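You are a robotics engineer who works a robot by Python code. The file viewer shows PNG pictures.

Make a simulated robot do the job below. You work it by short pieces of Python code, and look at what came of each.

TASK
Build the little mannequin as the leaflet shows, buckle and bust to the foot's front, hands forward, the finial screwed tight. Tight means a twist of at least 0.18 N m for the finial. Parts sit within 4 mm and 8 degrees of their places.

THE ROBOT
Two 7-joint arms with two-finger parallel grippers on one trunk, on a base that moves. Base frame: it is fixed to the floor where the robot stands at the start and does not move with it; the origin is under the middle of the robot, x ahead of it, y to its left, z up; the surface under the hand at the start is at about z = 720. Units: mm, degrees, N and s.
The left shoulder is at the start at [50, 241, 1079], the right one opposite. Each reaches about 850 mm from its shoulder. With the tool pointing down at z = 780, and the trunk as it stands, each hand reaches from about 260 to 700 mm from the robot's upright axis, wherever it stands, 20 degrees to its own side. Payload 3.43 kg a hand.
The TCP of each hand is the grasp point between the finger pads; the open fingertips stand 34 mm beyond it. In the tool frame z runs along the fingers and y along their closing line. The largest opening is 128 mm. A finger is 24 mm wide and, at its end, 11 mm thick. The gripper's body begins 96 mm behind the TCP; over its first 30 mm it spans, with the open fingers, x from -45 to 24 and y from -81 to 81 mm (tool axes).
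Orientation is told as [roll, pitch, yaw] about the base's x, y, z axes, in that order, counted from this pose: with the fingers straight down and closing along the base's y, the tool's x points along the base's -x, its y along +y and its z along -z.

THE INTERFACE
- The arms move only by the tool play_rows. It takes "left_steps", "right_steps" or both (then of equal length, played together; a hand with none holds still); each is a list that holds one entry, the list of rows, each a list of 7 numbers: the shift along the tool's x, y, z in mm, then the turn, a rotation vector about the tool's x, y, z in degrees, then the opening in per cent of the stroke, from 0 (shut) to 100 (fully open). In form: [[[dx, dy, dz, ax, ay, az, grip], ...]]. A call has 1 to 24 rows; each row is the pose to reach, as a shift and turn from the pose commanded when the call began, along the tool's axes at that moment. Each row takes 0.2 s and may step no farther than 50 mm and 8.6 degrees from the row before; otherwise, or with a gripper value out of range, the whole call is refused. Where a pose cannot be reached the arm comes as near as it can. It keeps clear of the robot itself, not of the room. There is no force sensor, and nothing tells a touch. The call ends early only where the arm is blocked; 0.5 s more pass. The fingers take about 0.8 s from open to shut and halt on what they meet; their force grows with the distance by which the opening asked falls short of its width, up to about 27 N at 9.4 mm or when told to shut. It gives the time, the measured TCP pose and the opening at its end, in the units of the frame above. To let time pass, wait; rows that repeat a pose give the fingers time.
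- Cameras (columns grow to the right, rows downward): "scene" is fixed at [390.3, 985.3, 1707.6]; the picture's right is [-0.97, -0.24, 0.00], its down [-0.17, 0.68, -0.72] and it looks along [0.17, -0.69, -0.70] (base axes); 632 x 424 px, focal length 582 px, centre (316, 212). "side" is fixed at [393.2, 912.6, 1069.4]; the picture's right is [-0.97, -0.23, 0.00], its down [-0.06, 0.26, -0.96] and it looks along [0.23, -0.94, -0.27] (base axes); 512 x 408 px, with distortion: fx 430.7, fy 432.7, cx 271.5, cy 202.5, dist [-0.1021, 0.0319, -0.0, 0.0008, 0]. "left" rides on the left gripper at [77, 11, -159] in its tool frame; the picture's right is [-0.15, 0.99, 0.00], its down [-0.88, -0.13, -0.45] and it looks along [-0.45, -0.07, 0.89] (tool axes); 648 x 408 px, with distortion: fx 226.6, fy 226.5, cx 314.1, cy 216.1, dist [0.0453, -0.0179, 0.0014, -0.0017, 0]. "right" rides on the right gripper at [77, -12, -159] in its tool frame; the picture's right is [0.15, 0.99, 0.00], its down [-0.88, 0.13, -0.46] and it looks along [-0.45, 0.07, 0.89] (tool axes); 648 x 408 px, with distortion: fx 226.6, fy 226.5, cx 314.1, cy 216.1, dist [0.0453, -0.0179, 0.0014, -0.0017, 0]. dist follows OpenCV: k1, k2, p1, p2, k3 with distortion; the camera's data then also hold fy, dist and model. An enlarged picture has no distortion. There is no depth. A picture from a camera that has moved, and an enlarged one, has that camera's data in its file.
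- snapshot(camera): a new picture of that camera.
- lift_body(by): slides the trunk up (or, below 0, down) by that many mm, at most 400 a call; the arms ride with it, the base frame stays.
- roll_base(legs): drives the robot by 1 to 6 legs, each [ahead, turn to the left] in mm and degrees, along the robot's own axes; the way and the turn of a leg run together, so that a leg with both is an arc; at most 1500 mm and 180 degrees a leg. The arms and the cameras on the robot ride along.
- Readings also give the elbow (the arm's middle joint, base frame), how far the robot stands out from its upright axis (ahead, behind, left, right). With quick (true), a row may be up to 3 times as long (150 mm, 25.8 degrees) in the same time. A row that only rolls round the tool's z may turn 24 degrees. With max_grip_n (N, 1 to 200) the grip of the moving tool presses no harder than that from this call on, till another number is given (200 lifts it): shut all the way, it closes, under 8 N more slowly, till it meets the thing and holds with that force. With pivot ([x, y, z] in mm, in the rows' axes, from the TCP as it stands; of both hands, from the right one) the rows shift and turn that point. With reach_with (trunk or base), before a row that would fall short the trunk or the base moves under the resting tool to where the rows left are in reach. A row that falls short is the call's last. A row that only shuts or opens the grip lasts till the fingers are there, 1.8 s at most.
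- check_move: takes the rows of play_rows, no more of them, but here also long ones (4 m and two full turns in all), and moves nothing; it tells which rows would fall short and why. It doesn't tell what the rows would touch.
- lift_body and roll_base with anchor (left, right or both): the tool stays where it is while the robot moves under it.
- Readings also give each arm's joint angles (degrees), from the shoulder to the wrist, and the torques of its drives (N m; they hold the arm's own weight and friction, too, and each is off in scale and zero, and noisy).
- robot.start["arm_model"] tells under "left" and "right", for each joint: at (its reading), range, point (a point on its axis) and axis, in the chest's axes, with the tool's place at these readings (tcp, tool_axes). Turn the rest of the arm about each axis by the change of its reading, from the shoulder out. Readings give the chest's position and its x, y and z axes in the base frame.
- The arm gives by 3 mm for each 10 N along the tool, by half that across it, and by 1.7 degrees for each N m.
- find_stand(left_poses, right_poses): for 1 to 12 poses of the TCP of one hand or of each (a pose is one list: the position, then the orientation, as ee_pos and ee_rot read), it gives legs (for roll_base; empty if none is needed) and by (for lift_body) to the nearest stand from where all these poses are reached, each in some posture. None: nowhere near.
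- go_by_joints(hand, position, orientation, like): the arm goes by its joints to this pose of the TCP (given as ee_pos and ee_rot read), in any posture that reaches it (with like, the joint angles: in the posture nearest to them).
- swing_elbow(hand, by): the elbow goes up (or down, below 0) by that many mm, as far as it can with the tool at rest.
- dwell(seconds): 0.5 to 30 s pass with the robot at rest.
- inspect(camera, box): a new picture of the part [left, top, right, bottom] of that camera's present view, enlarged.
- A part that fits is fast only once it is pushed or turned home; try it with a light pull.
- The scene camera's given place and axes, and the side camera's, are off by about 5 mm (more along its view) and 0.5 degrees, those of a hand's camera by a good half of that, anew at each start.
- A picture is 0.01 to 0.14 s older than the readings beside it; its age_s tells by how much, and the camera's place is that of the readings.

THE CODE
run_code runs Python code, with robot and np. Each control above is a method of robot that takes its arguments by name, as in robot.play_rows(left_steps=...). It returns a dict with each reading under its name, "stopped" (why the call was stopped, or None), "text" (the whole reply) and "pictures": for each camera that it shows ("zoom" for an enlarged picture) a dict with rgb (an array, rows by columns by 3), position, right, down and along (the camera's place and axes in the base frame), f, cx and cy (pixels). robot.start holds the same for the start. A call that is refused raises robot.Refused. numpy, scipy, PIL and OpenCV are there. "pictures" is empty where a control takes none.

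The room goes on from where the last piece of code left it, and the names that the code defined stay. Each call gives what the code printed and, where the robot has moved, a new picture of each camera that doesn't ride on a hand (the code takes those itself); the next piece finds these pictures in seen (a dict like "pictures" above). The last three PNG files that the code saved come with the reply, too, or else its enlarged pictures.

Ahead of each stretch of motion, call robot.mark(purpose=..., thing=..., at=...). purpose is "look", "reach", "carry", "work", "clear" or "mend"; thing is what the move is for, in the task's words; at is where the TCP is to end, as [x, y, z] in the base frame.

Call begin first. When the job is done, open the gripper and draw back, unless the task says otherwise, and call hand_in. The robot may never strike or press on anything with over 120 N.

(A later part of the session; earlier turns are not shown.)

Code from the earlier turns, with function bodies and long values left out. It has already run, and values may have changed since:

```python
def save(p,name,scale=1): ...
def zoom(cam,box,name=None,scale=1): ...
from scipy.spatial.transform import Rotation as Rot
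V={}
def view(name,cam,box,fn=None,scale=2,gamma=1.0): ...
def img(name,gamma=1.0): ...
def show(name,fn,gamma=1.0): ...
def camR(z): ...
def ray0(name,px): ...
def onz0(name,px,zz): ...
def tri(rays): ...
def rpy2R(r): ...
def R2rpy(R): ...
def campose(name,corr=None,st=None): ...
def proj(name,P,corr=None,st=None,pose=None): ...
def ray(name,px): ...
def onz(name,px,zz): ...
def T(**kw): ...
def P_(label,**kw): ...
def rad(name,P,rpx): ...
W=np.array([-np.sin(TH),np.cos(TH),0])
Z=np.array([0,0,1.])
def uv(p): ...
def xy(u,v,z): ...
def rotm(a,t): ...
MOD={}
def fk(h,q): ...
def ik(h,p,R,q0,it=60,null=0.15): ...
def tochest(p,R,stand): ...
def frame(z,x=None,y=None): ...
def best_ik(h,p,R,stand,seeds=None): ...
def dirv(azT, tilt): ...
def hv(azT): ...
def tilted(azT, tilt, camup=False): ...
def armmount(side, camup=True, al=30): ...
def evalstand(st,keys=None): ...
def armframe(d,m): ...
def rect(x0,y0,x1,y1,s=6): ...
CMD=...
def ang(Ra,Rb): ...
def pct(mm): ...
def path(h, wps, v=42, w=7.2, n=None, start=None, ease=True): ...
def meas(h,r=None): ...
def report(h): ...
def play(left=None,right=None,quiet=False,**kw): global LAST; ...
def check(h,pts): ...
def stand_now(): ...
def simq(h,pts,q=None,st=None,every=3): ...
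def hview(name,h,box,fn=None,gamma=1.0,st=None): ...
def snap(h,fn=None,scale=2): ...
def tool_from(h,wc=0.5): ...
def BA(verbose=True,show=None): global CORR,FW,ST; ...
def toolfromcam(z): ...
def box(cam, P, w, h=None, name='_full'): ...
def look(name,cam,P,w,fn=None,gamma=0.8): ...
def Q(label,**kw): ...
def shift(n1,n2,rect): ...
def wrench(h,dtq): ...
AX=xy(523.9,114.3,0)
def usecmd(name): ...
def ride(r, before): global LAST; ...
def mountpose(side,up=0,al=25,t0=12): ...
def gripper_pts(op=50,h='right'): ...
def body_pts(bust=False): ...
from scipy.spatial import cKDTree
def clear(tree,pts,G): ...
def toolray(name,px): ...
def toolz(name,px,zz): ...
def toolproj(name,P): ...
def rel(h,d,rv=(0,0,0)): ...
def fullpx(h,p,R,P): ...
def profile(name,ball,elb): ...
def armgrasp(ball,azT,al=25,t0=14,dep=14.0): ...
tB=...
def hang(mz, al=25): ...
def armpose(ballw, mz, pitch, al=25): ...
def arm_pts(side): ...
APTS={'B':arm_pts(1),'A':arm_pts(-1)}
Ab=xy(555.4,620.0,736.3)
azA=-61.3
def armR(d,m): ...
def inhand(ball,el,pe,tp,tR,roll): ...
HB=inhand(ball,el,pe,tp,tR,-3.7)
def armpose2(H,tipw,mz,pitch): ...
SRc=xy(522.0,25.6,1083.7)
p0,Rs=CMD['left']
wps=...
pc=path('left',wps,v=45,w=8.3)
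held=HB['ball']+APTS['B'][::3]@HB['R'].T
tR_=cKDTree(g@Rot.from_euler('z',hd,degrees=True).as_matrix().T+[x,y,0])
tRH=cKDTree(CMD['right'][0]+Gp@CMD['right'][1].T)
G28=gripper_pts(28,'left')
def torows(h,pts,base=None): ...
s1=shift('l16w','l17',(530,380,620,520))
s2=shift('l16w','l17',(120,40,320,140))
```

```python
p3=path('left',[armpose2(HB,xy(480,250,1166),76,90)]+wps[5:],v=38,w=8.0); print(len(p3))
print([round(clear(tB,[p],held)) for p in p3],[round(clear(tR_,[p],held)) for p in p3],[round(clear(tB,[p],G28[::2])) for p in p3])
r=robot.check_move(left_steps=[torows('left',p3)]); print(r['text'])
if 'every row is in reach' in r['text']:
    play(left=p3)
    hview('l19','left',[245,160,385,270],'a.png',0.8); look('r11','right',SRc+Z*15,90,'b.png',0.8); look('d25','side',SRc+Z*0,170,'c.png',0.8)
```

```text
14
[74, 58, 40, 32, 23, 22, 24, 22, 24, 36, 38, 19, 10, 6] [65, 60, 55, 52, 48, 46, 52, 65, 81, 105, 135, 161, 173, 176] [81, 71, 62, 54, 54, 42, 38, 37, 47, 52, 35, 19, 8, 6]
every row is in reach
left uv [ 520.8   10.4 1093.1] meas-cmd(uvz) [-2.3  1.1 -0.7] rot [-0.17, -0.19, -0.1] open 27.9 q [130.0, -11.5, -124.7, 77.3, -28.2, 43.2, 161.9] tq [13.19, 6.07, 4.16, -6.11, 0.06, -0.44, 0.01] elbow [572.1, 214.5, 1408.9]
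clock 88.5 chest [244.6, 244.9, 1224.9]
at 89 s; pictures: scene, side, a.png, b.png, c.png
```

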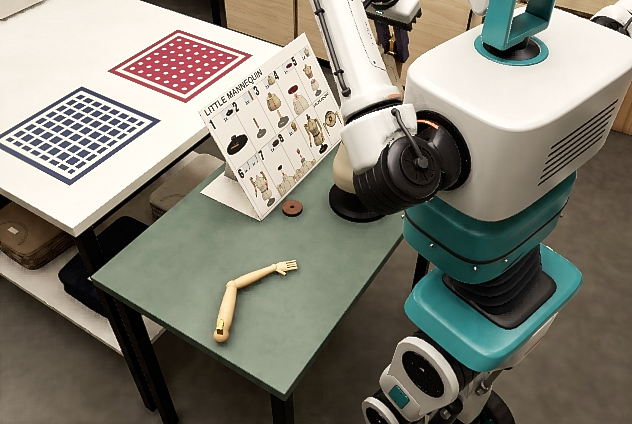

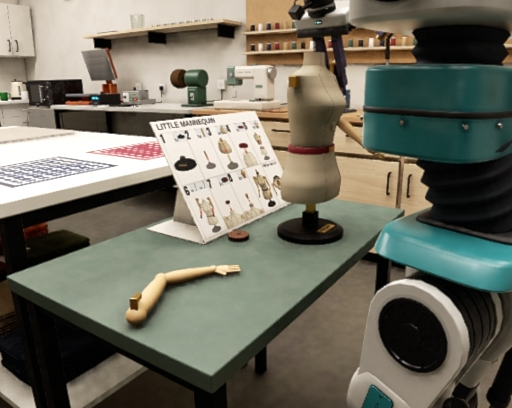

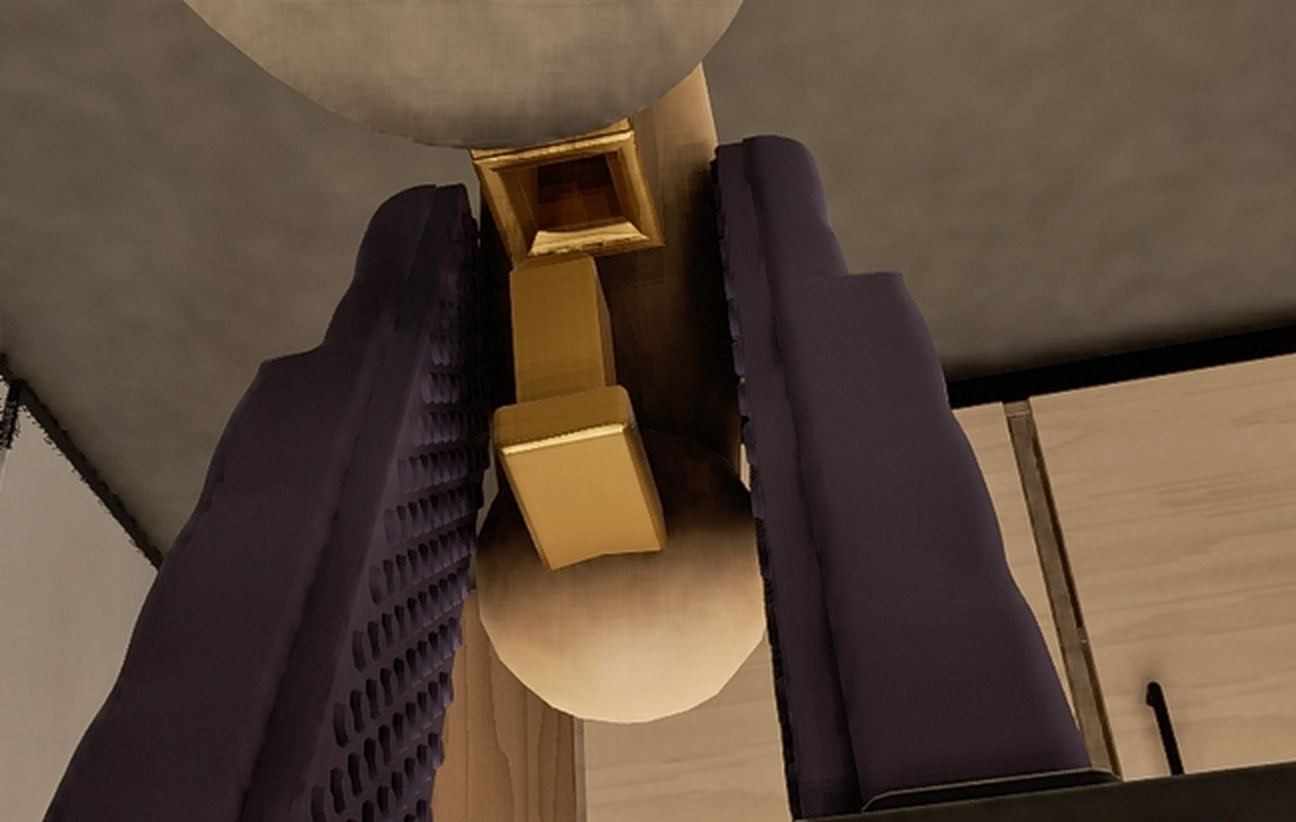

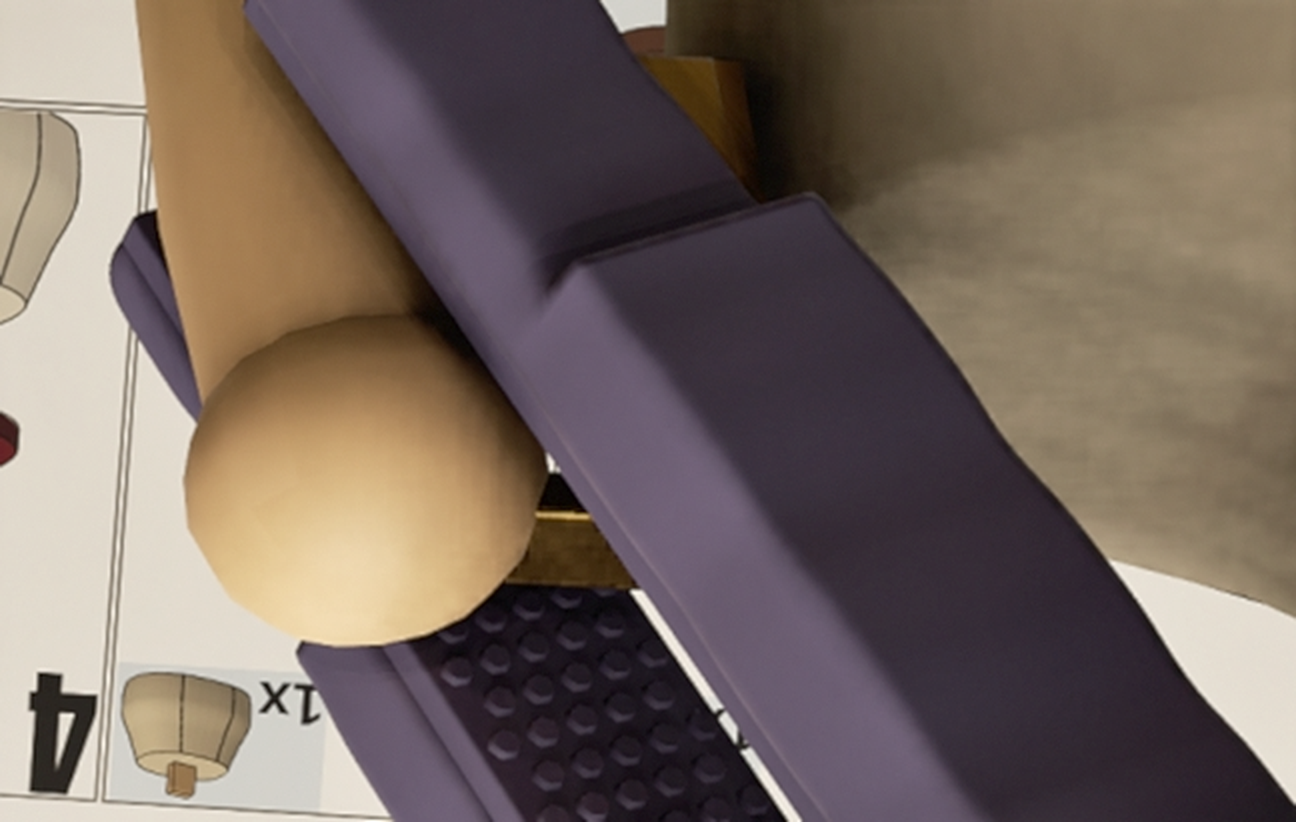

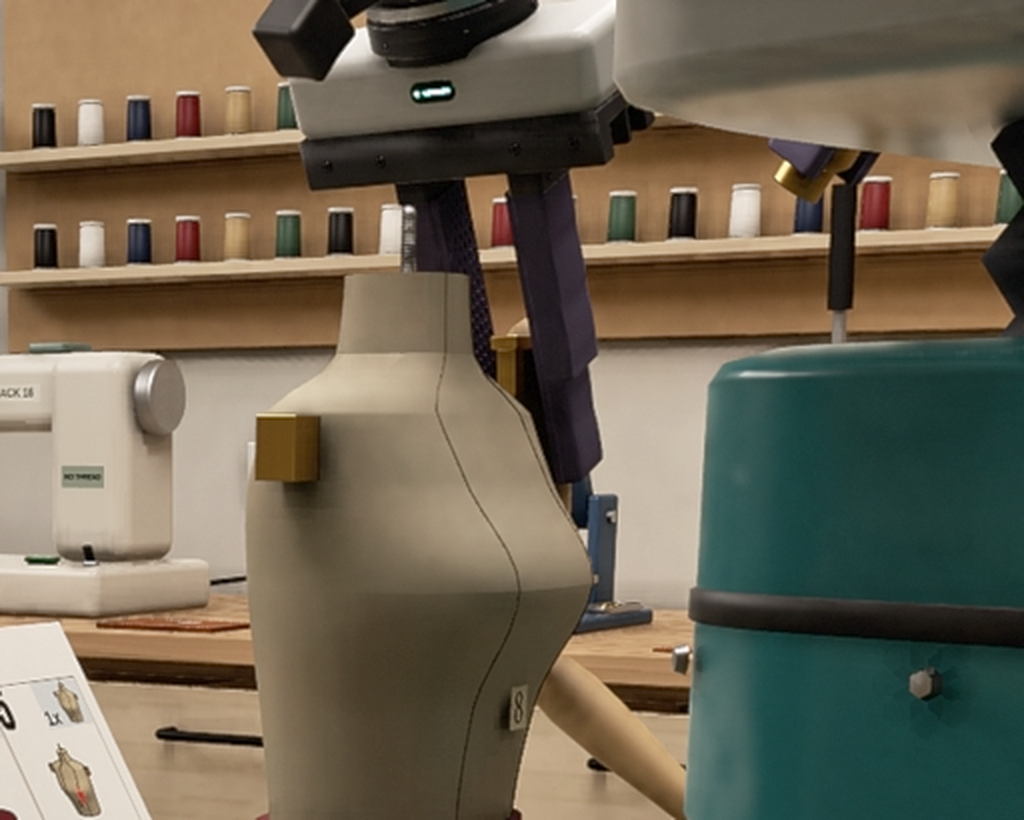

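```python
look('d26','side',SRc+Z*25,50,'a.png',0.6)
sc=[uv(onz('l19',p,1083.7)) for p in[(474,160),(633,132),(663,246)]]; print(sc,(sc[0]+sc[2])/2)
a=Q('plate top medial back',l19=(630,423),d25=(493,336)); b_=Q('plate top medial front',l19=(499,449),d25=(521,336))
zt=(a[2]+b_[2])/2
pe2=[uv(onz('l19',p,zt-4.5-17.3)) for p in[(510,271),(595,257)]]; print(pe2,np.mean(pe2,0)-[0,4,0])
tp,tR=toolfromcam(V['l19']); print('model tip',uv(tp+tR@HB['tip']))
print('ball',uv(onz('l19',(622,575),zt-6)),uv(onz('r11',(365,480),zt-6))); Q('ball',l19=(622,575),r11=(365,480))
```

```text
[array([ 514.8,   32.1, 1083.7]), array([ 530.4,   31.9, 1083.7]), array([ 530.2,   15.8, 1083.7])] [ 522.5   24.  1083.7]
plate top medial back [ 527.2   27.8 1115.6] err [0.7 0.7]
plate top medial front [ 515.3   26.8 1115.3] err [0.7 0.7]
[array([ 516.8,   26.6, 1093.7]), array([ 525.1,   26.4, 1093.7])] [ 521.    22.5 1093.7]
model tip [ 522.    24.  1093.3]
ball [ 520.5   -4.3 1109.5] [ 520.7   -2.  1109.5]
ball [ 520.4   -2.5 1110.2] err [0.5 0.5]
at 89 s; pictures: a.png
```

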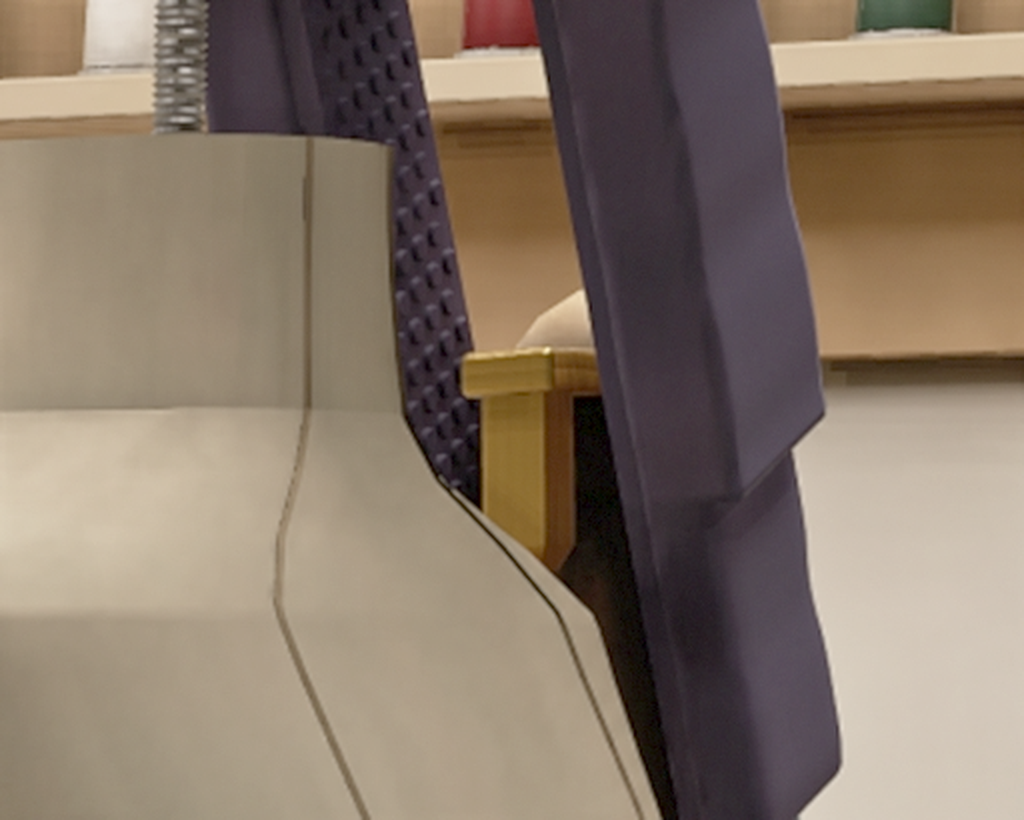

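```python
a=CMD['left'][0]+xy(1.5,1.9,-3)
pl=path('left',[(a,None),(a-Z*25.5,None)],v=6)
robot.mark(purpose='work',thing='first arm',at=pl[-1][0].tolist())
play(left=pl)
hview('l20','left',[245,160,385,270],'a.png',0.8); look('d27','side',AX+Z*1110,90,'b.png',0.8)
print('stud shift',shift('d22','d27',(225,540,360,680)),uv(toolfromcam(V['l20'])[0]),uv(CMD['left'][0]))
```

```text
left uv [ 523.1   11.9 1066. ] meas-cmd(uvz) [-1.6  0.7  0.7] rot [-0.07, -0.19, -0.2] open 27.9 q [127.9, -12.1, -126.6, 78.5, -29.1, 39.8, 161.8] tq [11.87, 5.13, 3.35, -4.93, 0.04, -0.04, -0.05] elbow [576.4, 206.9, 1400.8]
clock 90.3 chest [244.3, 245.0, 1225.0]
stud shift [-4.48, -1.27, 0.96] [ 524.4   10.7 1066.6] [ 524.6   11.1 1065.3]
at 90 s; pictures: scene, side, a.png, b.png
```

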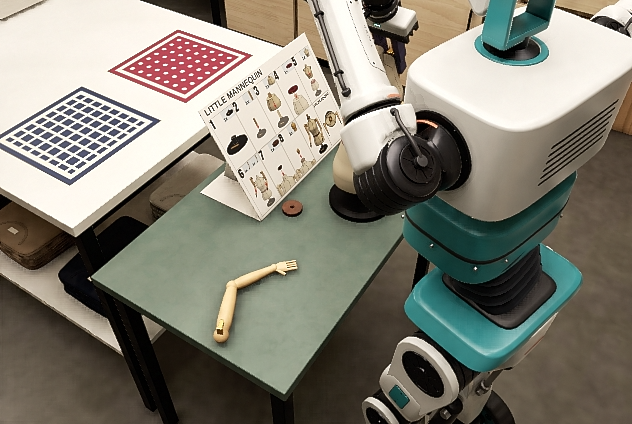

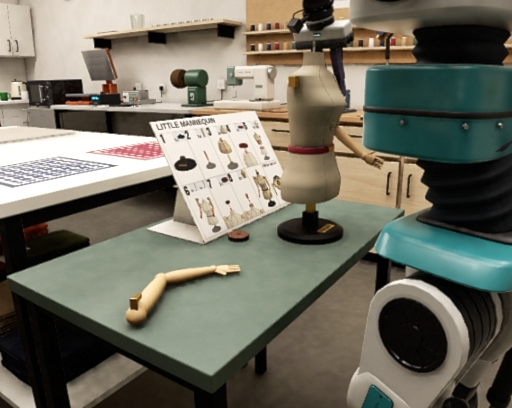

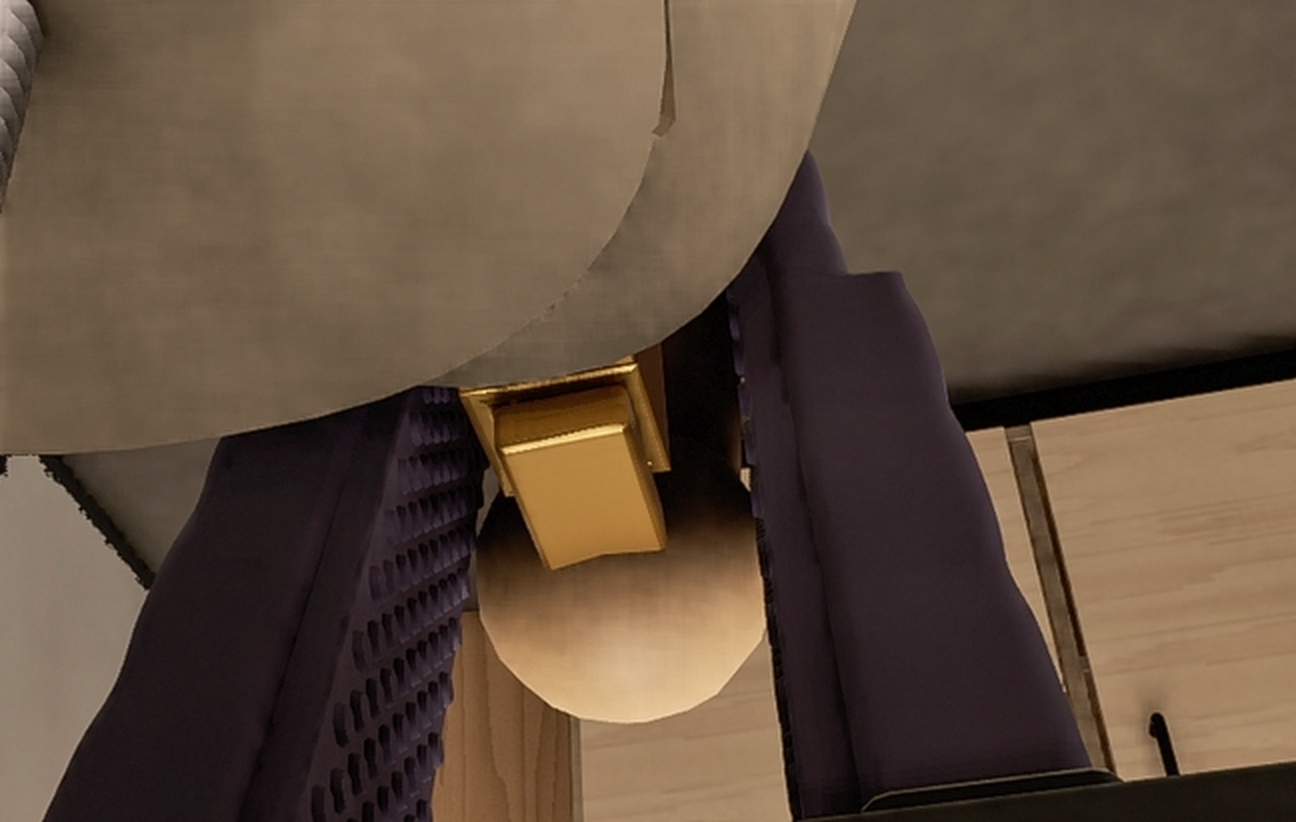

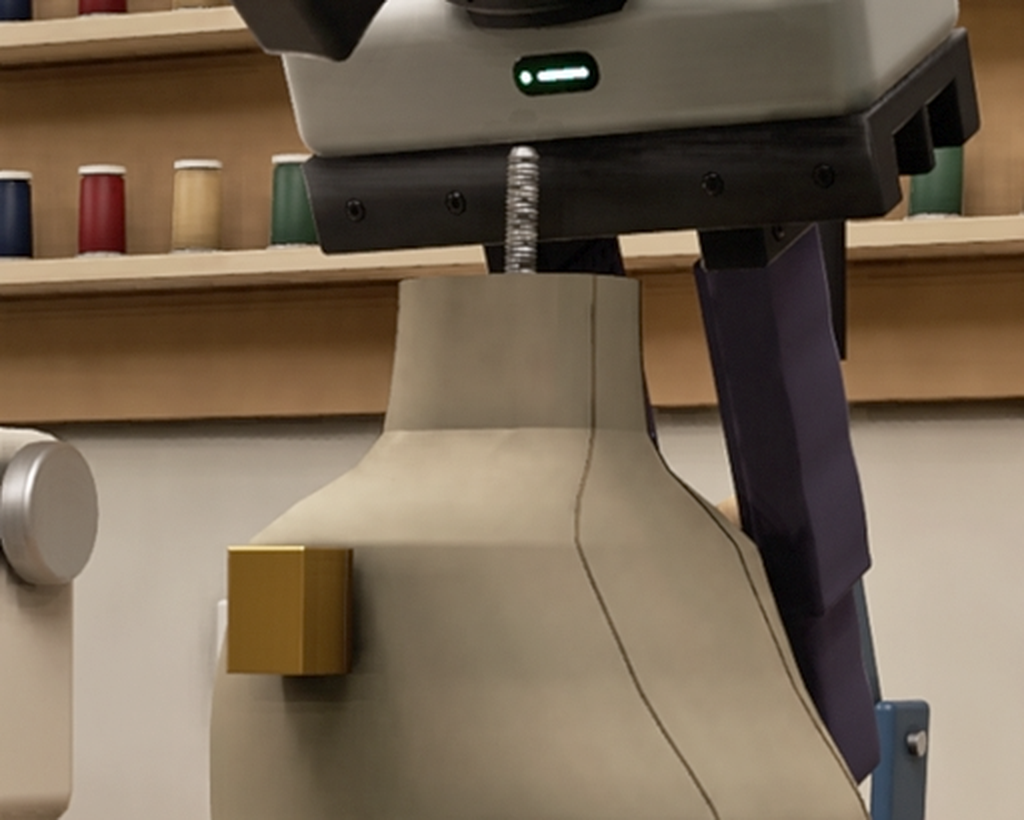

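```python
b,Rb_=CMD['left'][0].copy(),CMD['left'][1].copy()
Ac=Ab+xy(2.5,-3,0)
gA,RgA=armgrasp(Ac,azA,25,12.5,14.8)
preA=gA+Z*42
hangB=SRc+xy(0,-25.3,-2)+APTS['B']@armR(-Z,W).T
tB2=cKDTree(np.vstack([tB.data,hangB]))
o=pct(48)
w1=[(b-Rb_[:,2]*40+Z*5,Rb_,o),(b+xy(0,35,138),Rb_,o),(*armpose(xy(545,230,1205),45,90),o),(*armpose(xy(600,420,1130),-15,80),o)]
w2=[(*armpose(xy(590,560,930),-52,35),o),(preA,RgA,pct(46))]
pl=[(b,Rb_,o)]+path('left',w1+w2,start=(b,Rb_,o),v=47,w=8.4); print(len(pl)); simq('left',pl,every=3)
G48=gripper_pts(48,'left')
print([round(clear(tB2,[p],G48)) for p in pl[:14]],[round(clear(tRH,[p],G48[::3])) for p in pl[:10]]); check('left',pl)
```

```text
30
0 [ 128.  -13. -128.   78.  -28.   40.  161.] err 0.0 margin 10
3 [ 138.   -7. -124.   77.  -21.   51.  157.] err 0.0 margin 15
6 [ 132.   10. -111.   84.  -33.   64.  145.] err 0.0 margin 27
9 [ 121.   30. -101.   91.  -42.   82.  121.] err 0.0 margin 33
12 [ 119.   37. -101.   90.  -46.   95.   92.] err 0.0 margin 20
15 [ 118.   41. -106.   91.  -54.  100.   63.] err 0.0 margin 15
18 [ 114.   56. -103.  108.  -70.   95.   45.] err 0.0 margin 20
21 [ 101.   82. -100.  127.  -90.   76.   23.] err 0.0 margin 17
24 [  82.  102. -108.  127.  -97.   36.  -13.] err 0.0 margin 17
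27 [  75.   94. -137.  102.   30.   31. -156.] err 0.0 margin 10
29 [  46.   83. -121.   88.   44.   52. -170.] err 0.0 margin 2
[7, 6, 11, 44, 59, 39, 15, 24, 46, 71, 77, 82, 94, 111] [108, 114, 122, 108, 111, 144, 183, 226, 266, 299]
every row is in reach
at 90 s; pictures: scene, side
```

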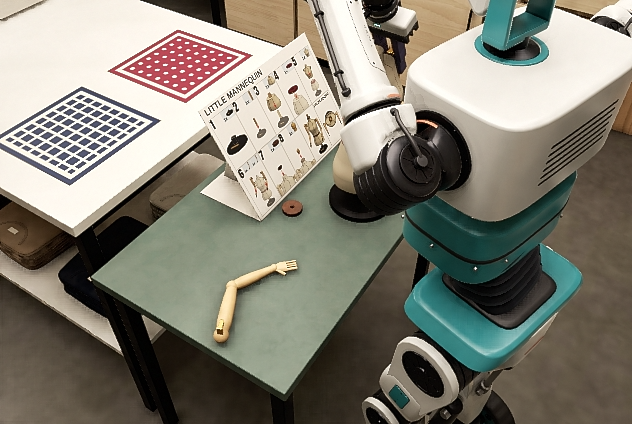

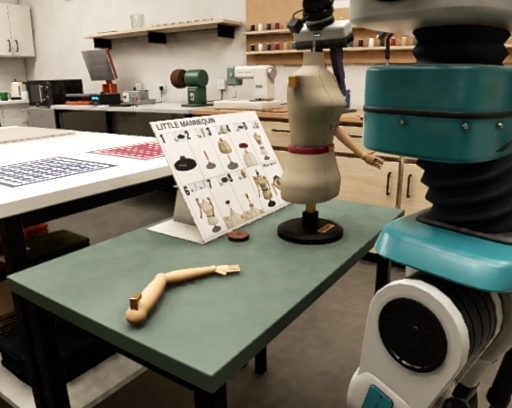

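```python
def family(h,p,R,st,q0,sgn,steps=40):
    pc_,Rc=tochest(p,R,st); q,e,mg,pts=ik(h,pc_,Rc,q0); out=[]
    m=MOD[h]; lo,hi=m['rng'].T; nprev=None
    for k in range(steps):
        pp,RR,pts,axs=fk(h,q); J=np.vstack([np.cross(axs,pp-pts).T/300,axs.T]); n=np.linalg.svd(J)[2][-1]
        if nprev is None: n*=sgn*np.sign(n[2])
        elif n@nprev<0: n=-n
        nprev=n; out.append((q.copy(),pts[3].copy(),np.minimum(q-lo,hi-q).min()))
        q=q+n*18
        for _ in range(4):
            pp,RR,pts,axs=fk(h,q); J=np.vstack([np.cross(axs,pp-pts).T/300,axs.T])
            q=q+np.degrees(np.linalg.pinv(J)@np.concatenate([(pc_-pp)/300,Rot.from_matrix(Rc@RR.T).as_rotvec()]))
    return out
st=stand_now(); Rz=Rot.from_euler('z',st[2],degrees=True).as_matrix()
for q,e,mg in family('left',gA,RgA,st,[46,83,-121,88,44,52,-170],-1,7)[::-1]+family('left',gA,RgA,st,[46,83,-121,88,44,52,-170],1,10)[1:]:
    print(q.round(0),'elbow',uv(Rz@e+[st[0],st[1],st[3]]).round(0),round(mg))
```

```text
[  58.   69. -147.   78.   62.   63. -178.] elbow [ 439.  776. 1146.] -6
[  49.   72. -133.   78.   55.   59. -175.] elbow [ 421.  787. 1144.] -3
[  40.   74. -120.   78.   50.   56. -173.] elbow [ 406.  795. 1141.] -1
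[  29.   75. -106.   78.   45.   54. -170.] elbow [ 393.  800. 1138.] 2
[  19.   76.  -93.   78.   40.   52. -168.] elbow [ 381.  804. 1135.] 4
[   9.   76.  -79.   78.   35.   51. -165.] elbow [ 369.  807. 1131.] 7
[  -2.   75.  -66.   78.   30.   49. -162.] elbow [ 357.  810. 1127.] 10
[ -11.   73.  -53.   78.   24.   48. -158.] elbow [ 343.  812. 1121.] 14
[ -20.   71.  -40.   78.   16.   47. -153.] elbow [ 327.  813. 1113.] 19
[ -27.   67.  -29.   78.    7.   46. -148.] elbow [ 309.  812. 1103.] 24
[ -31.   63.  -18.   78.   -4.   46. -141.] elbow [ 289.  808. 1090.] 31
[ -34.   58.   -9.   78.  -16.   47. -133.] elbow [ 268.  801. 1074.] 32
[ -35.   52.   -1.   78.  -29.   49. -125.] elbow [ 249.  790. 1056.] 31
[ -34.   45.    7.   78.  -41.   53. -118.] elbow [ 231.  773. 1036.] 32
[ -32.   39.   14.   78.  -53.   58. -112.] elbow [ 216.  751. 1013.] 34
[ -30.   31.   22.   78.  -65.   65. -108.] elbow [208. 723. 989.] 36
at 90 s; pictures: none, as the robot has not moved
```

```python
w1=[(b-Rb_[:,2]*40+Z*5,Rb_,o),(b+xy(0,32,146),Rb_,o),(*armpose(xy(550,230,1215),42,90),o),(*armpose(xy(610,420,1120),-28,80),o)]
w2=[(*armpose(xy(600,560,930),-78,40),o),(preA,RgA,pct(46))]
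pl=[(b,Rb_,o)]+path('left',w1+w2,start=(b,Rb_,o),v=47,w=8.4); print(len(pl)); simq('left',pl,every=3)
print([round(clear(tB2,[p],G48)) for p in pl[:14]])
r=robot.check_move(left_steps=[torows('left',pl[1::2]+[pl[-1],(gA,RgA,o)])]); print(r['text'])
if 'every row is in reach' in r['text']:
    robot.mark(purpose='clear',thing='first arm',at=pl[6][0].tolist())
    k=len(pl)-24
    play(left=pl[:max(k,7)])
    robot.mark(purpose='reach',thing='second arm',at=gA.tolist())
    play(left=pl[max(k,7):])
    hview('l21','left',[215,110,425,290],'a.png',0.9); hview('r12','right',[380,60,610,250],'b.png',0.8); look('d28','side',Ab+hv(azA)*30+Z*25,130,'c.png',0.8)
```

```text
33
0 [ 128.  -13. -128.   78.  -28.   40.  161.] err 0.0 margin 10
3 [ 138.   -7. -124.   77.  -21.   51.  157.] err 0.0 margin 15
6 [ 132.    8. -111.   80.  -32.   65.  146.] err 0.0 margin 26
9 [ 122.   28. -100.   88.  -41.   83.  121.] err 0.0 margin 32
12 [ 119.   33. -100.   86.  -44.   96.   92.] err 0.0 margin 19
15 [ 118.   36. -105.   86.  -51.  101.   63.] err 0.0 margin 14
18 [ 117.   42. -108.   93.  -61.  101.   38.] err 0.0 margin 14
21 [ 107.   63. -100.  112.  -77.   91.   19.] err 0.0 margin 24
24 [  94.   84. -100.  121.  -86.   70.  -14.] err 0.0 margin 23
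27 [  78.   98. -106.  116.  -71.   39.  -57.] err 0.0 margin 28
30 [  62.   91. -125.   98.   26.   36. -156.] err 0.0 margin 16
32 [  41.   83. -115.   88.   43.   51. -169.] err 0.0 margin 3
[7, 7, 11, 46, 68, 51, 22, 29, 48, 67, 87, 88, 92, 101]
every row is in reach
left uv [ 543.9  187.7 1204. ] meas-cmd(uvz) [-2.8  0.6  1.6] rot [-0.28, 0.24, -0.4] open 47.7 q [133.3, 20.6, -114.6, 88.4, -28.5, 71.6, 123.0] tq [12.15, 1.3, 4.78, -5.18, 0.32, -0.18, 0.08] elbow [658.9, 359.3, 1425.7]
clock 93.0 chest [245.3, 244.8, 1225.7]
left uv [565.9 601.2 789.6] meas-cmd(uvz) [-0.9  0.4  0.9] rot [0.09, 0.05, 0.0] open 45.9 q [55.4, 80.9, -132.6, 86.9, 47.8, 53.5, -172.1] tq [5.14, 7.5, 2.03, -0.19, -0.08, 0.9, 0.07] elbow [637.9, 636.7, 1182.9]
clock 98.7 chest [245.2, 246.2, 1229.7]
at 99 s; pictures: scene, side, a.png, b.png, c.png
```

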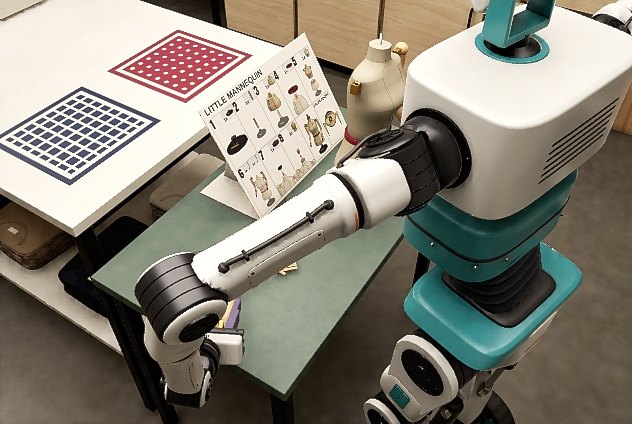

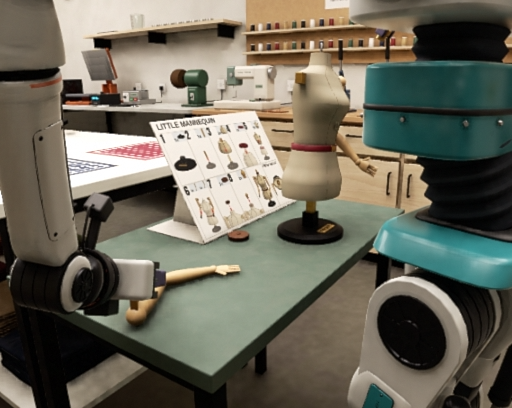

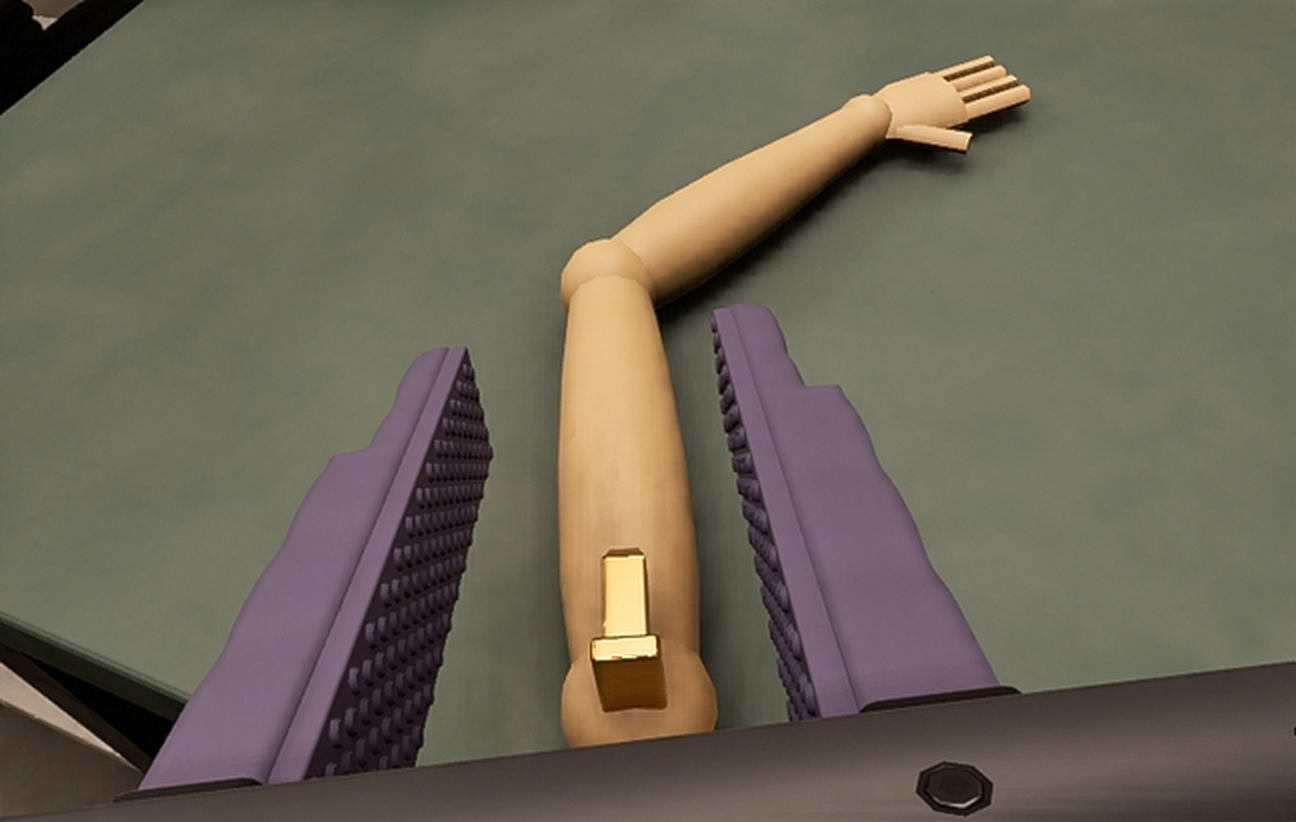

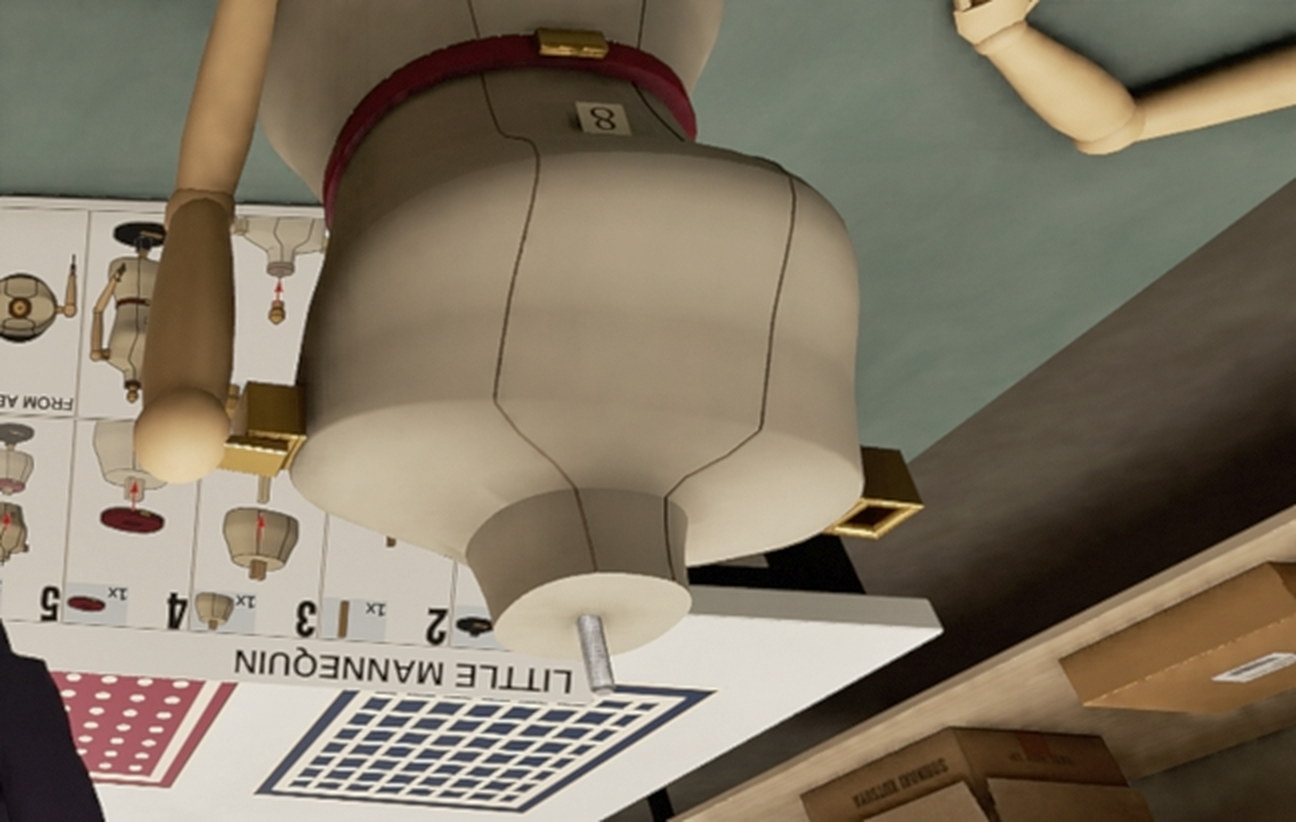

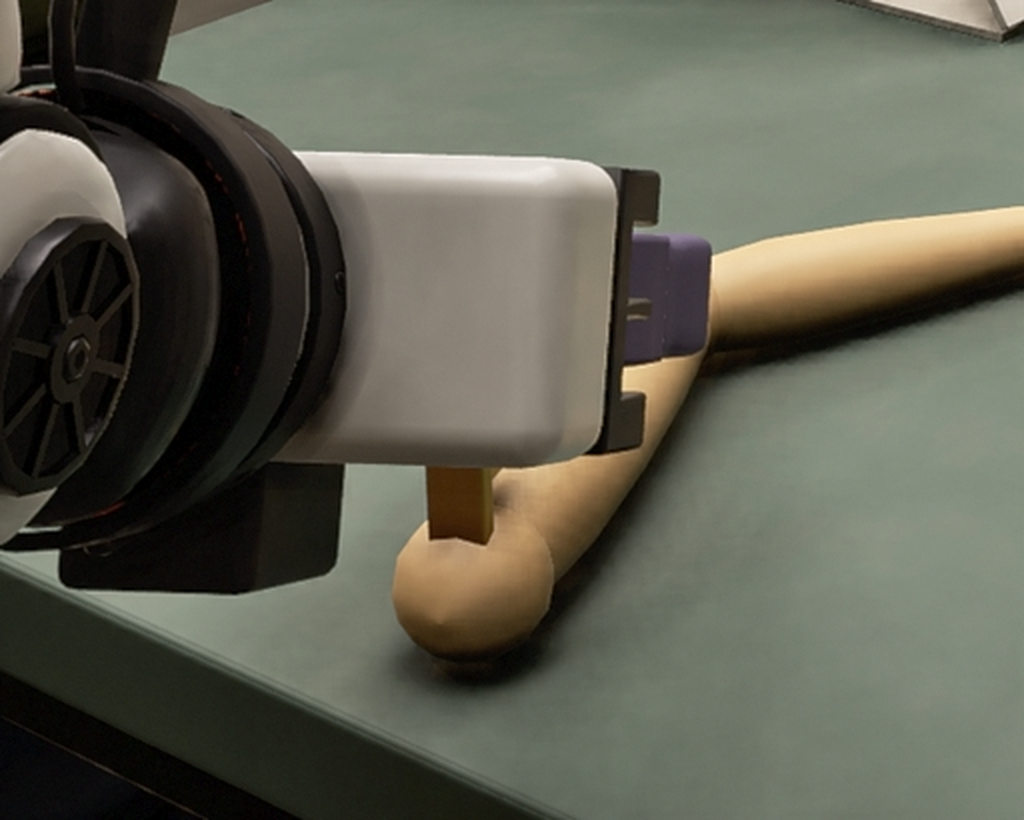

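```python
n=usecmd('l21'); dA=hv(azA); lA=hv(azA-90)
tp,tR=toolfromcam(V['l21']); print('tool',uv(tp),uv(CMD['left'][0]))
ball=onz(n,(639,712),735.6-0.7); el=onz(n,(607,285),735.0-0.7); mid=onz(n,(627,500),735.3-0.7)
for nm,p in(('ball',ball),('mid',mid),('elb',el)): print(nm,round((p-Ac)@dA,1),round((p-Ac)@lA,1))
az2=np.degrees(np.arctan2(*uv(el-ball)[[1,0]])); print(az2)
bc=ball.copy(); bc[2]=736.3
gA2,RgA2=armgrasp(bc,az2,25,12.5,15.2); print(uv(gA2-gA))
assert np.linalg.norm(gA2-gA)<6
pl=path('left',[(gA2+Z*24,RgA2,pct(44)),(gA2,RgA2,pct(42))],n=5)+[(gA2,RgA2,0.)]
r=robot.check_move(left_steps=[torows('left',pl)]); print(r['text'])
if 'every row is in reach' in r['text']:
    robot.mark(purpose='reach',thing='second arm',at=gA2.tolist())
    play(left=pl)
    hview('l22','left',[255,175,385,270],'a.png',0.9); hview('l22w','left',[215,110,425,290],'b.png',0.9); look('d29','side',AX+Z*950,300,'c.png',0.8)
```

```text
tool [565.8 600.5 788.6] [566.8 600.8 788.7]
ball -1.7 -0.9
mid 50.4 0.5
elb 123.7 0.4
-61.87051065545076
[ 0.2  1.1 -0.4]
every row is in reach
left uv [567.3 603.2 745.5] meas-cmd(uvz) [ 0.4  1.3 -0.8] rot [-0.07, -0.08, -0.04] open 28.1 q [44.4, 73.5, -126.1, 77.2, 50.5, 58.2, -172.7] tq [4.87, 8.38, 1.93, -0.83, 0.04, 1.07, 0.01] elbow [646.3, 612.1, 1142.9]
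clock 101.2 chest [244.4, 244.6, 1223.7]
at 101 s; pictures: scene, side, a.png, b.png, c.png
```

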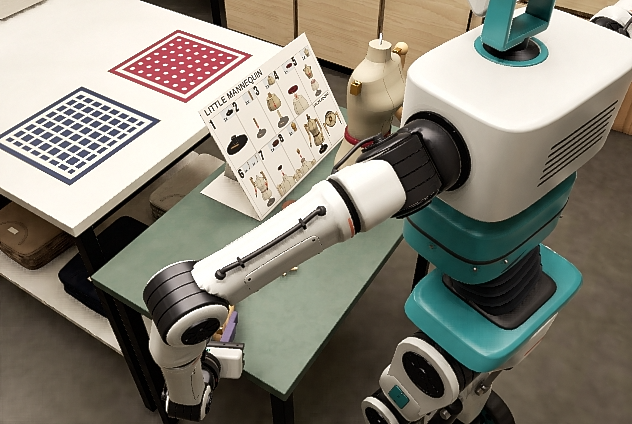

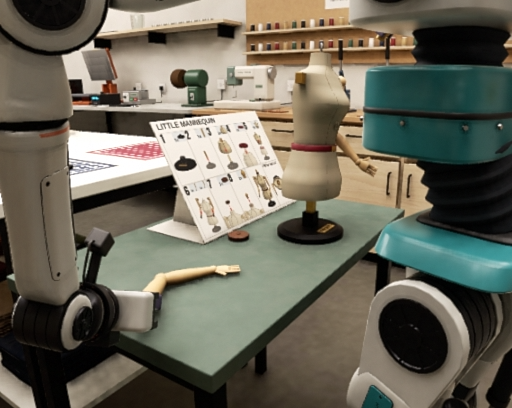

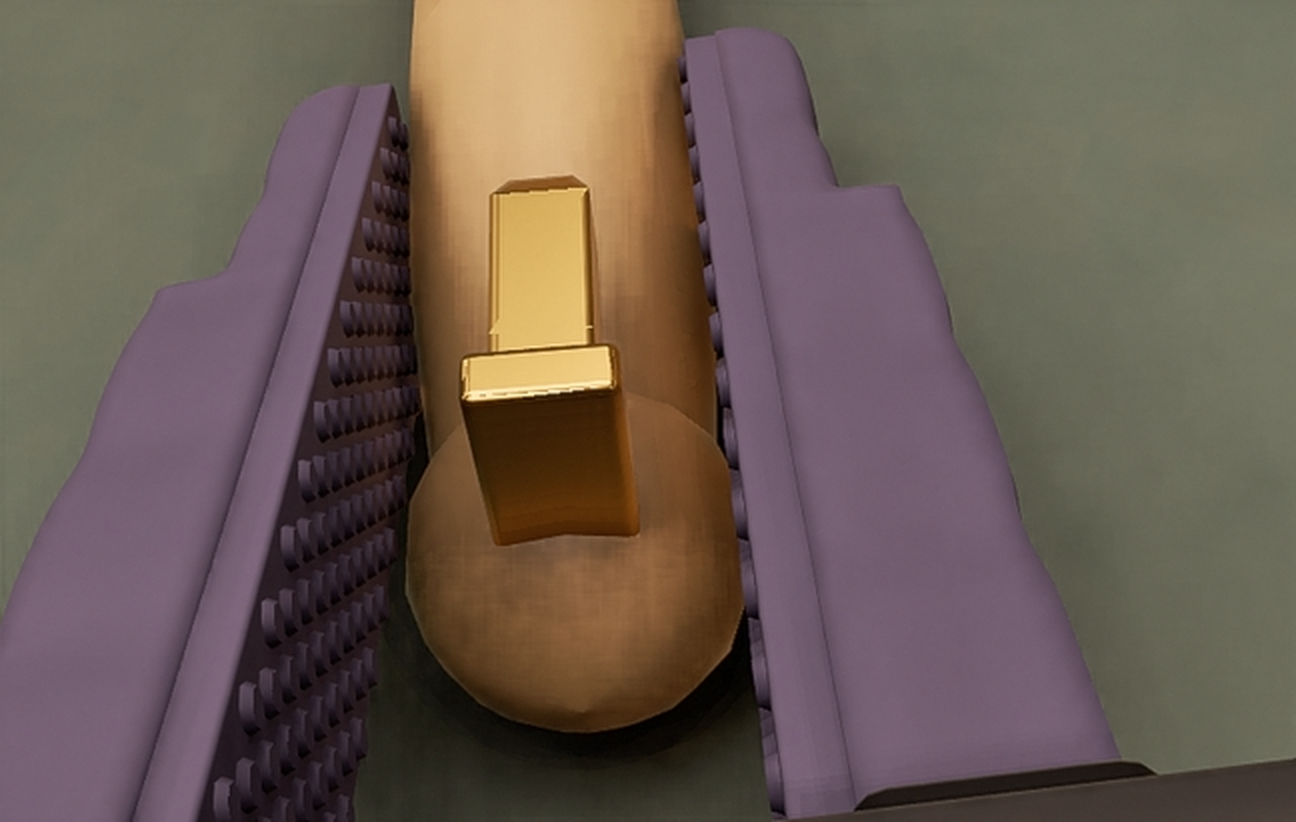

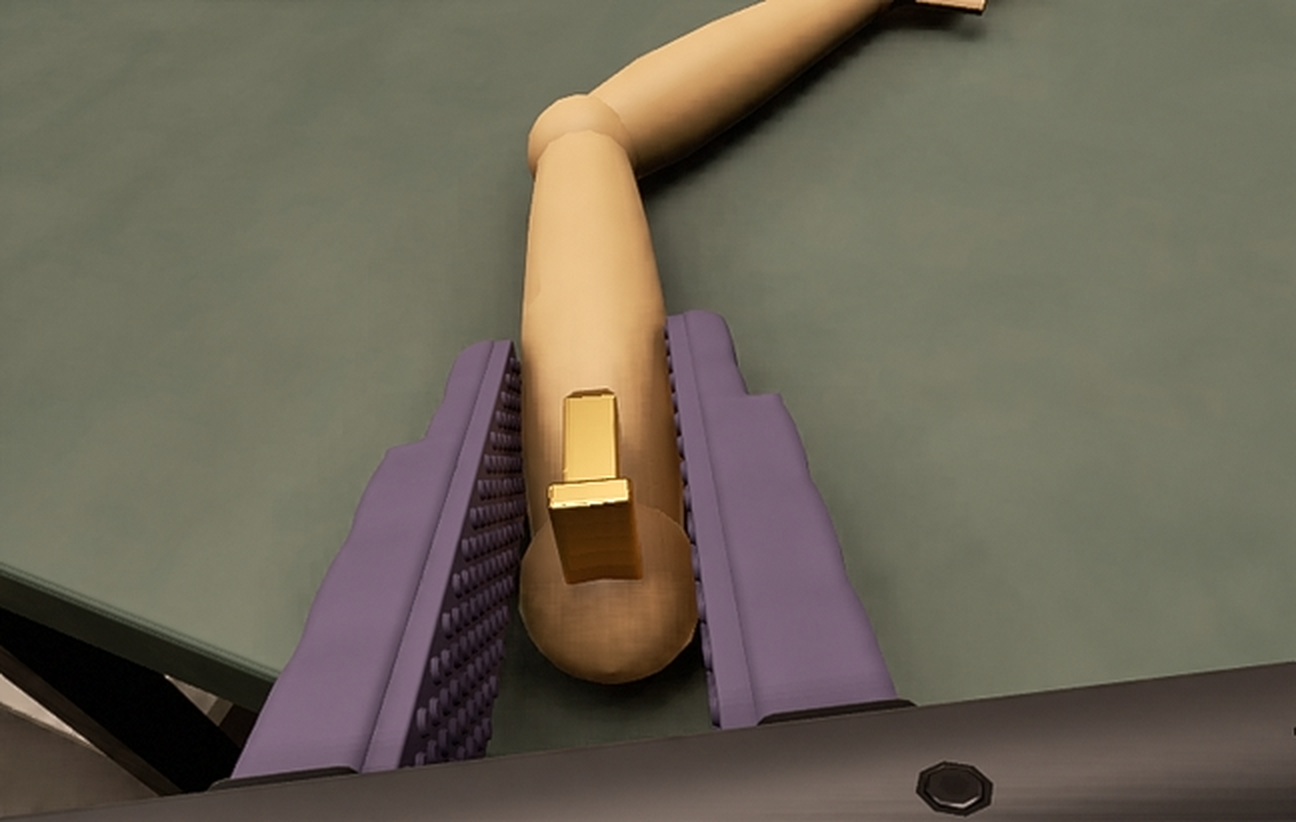

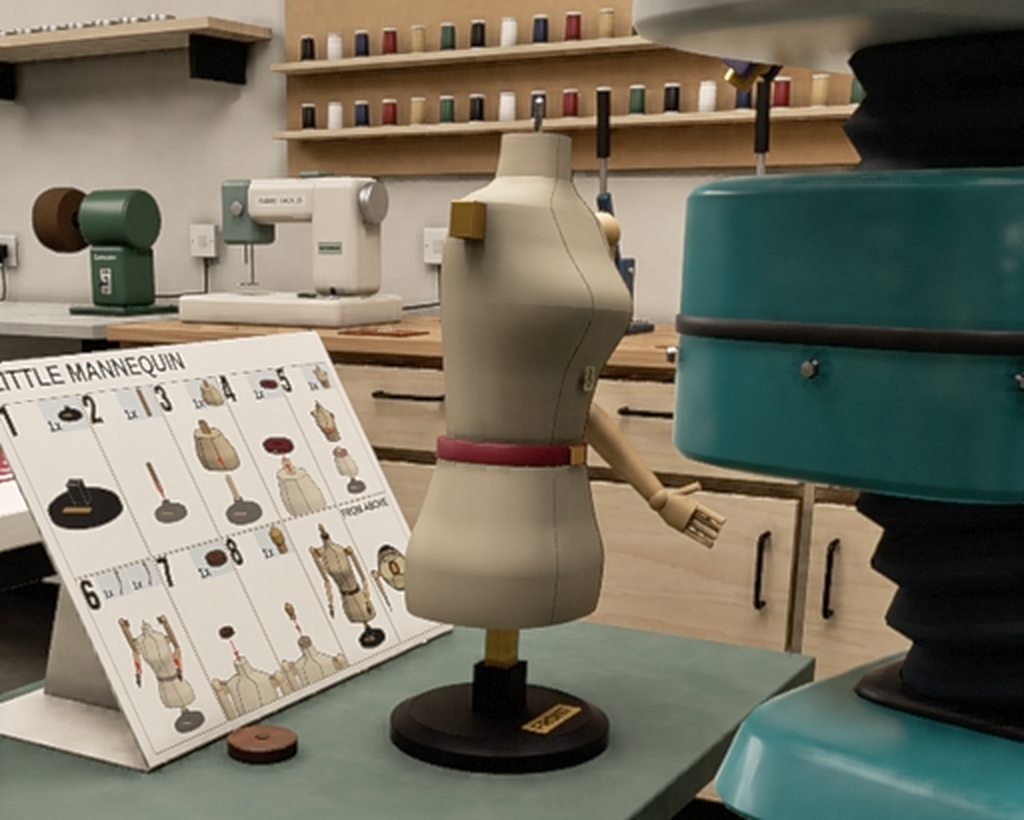

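```python
look('s30','scene',AX+Z*1105,125,'a.png',0.9); look('d30','side',AX+Z*1110,95,'b.png',0.8); hview('r13','right',[400,110,610,250],'c.png',0.8)
```

```text
at 101 s; pictures: a.png, b.png, c.png
```

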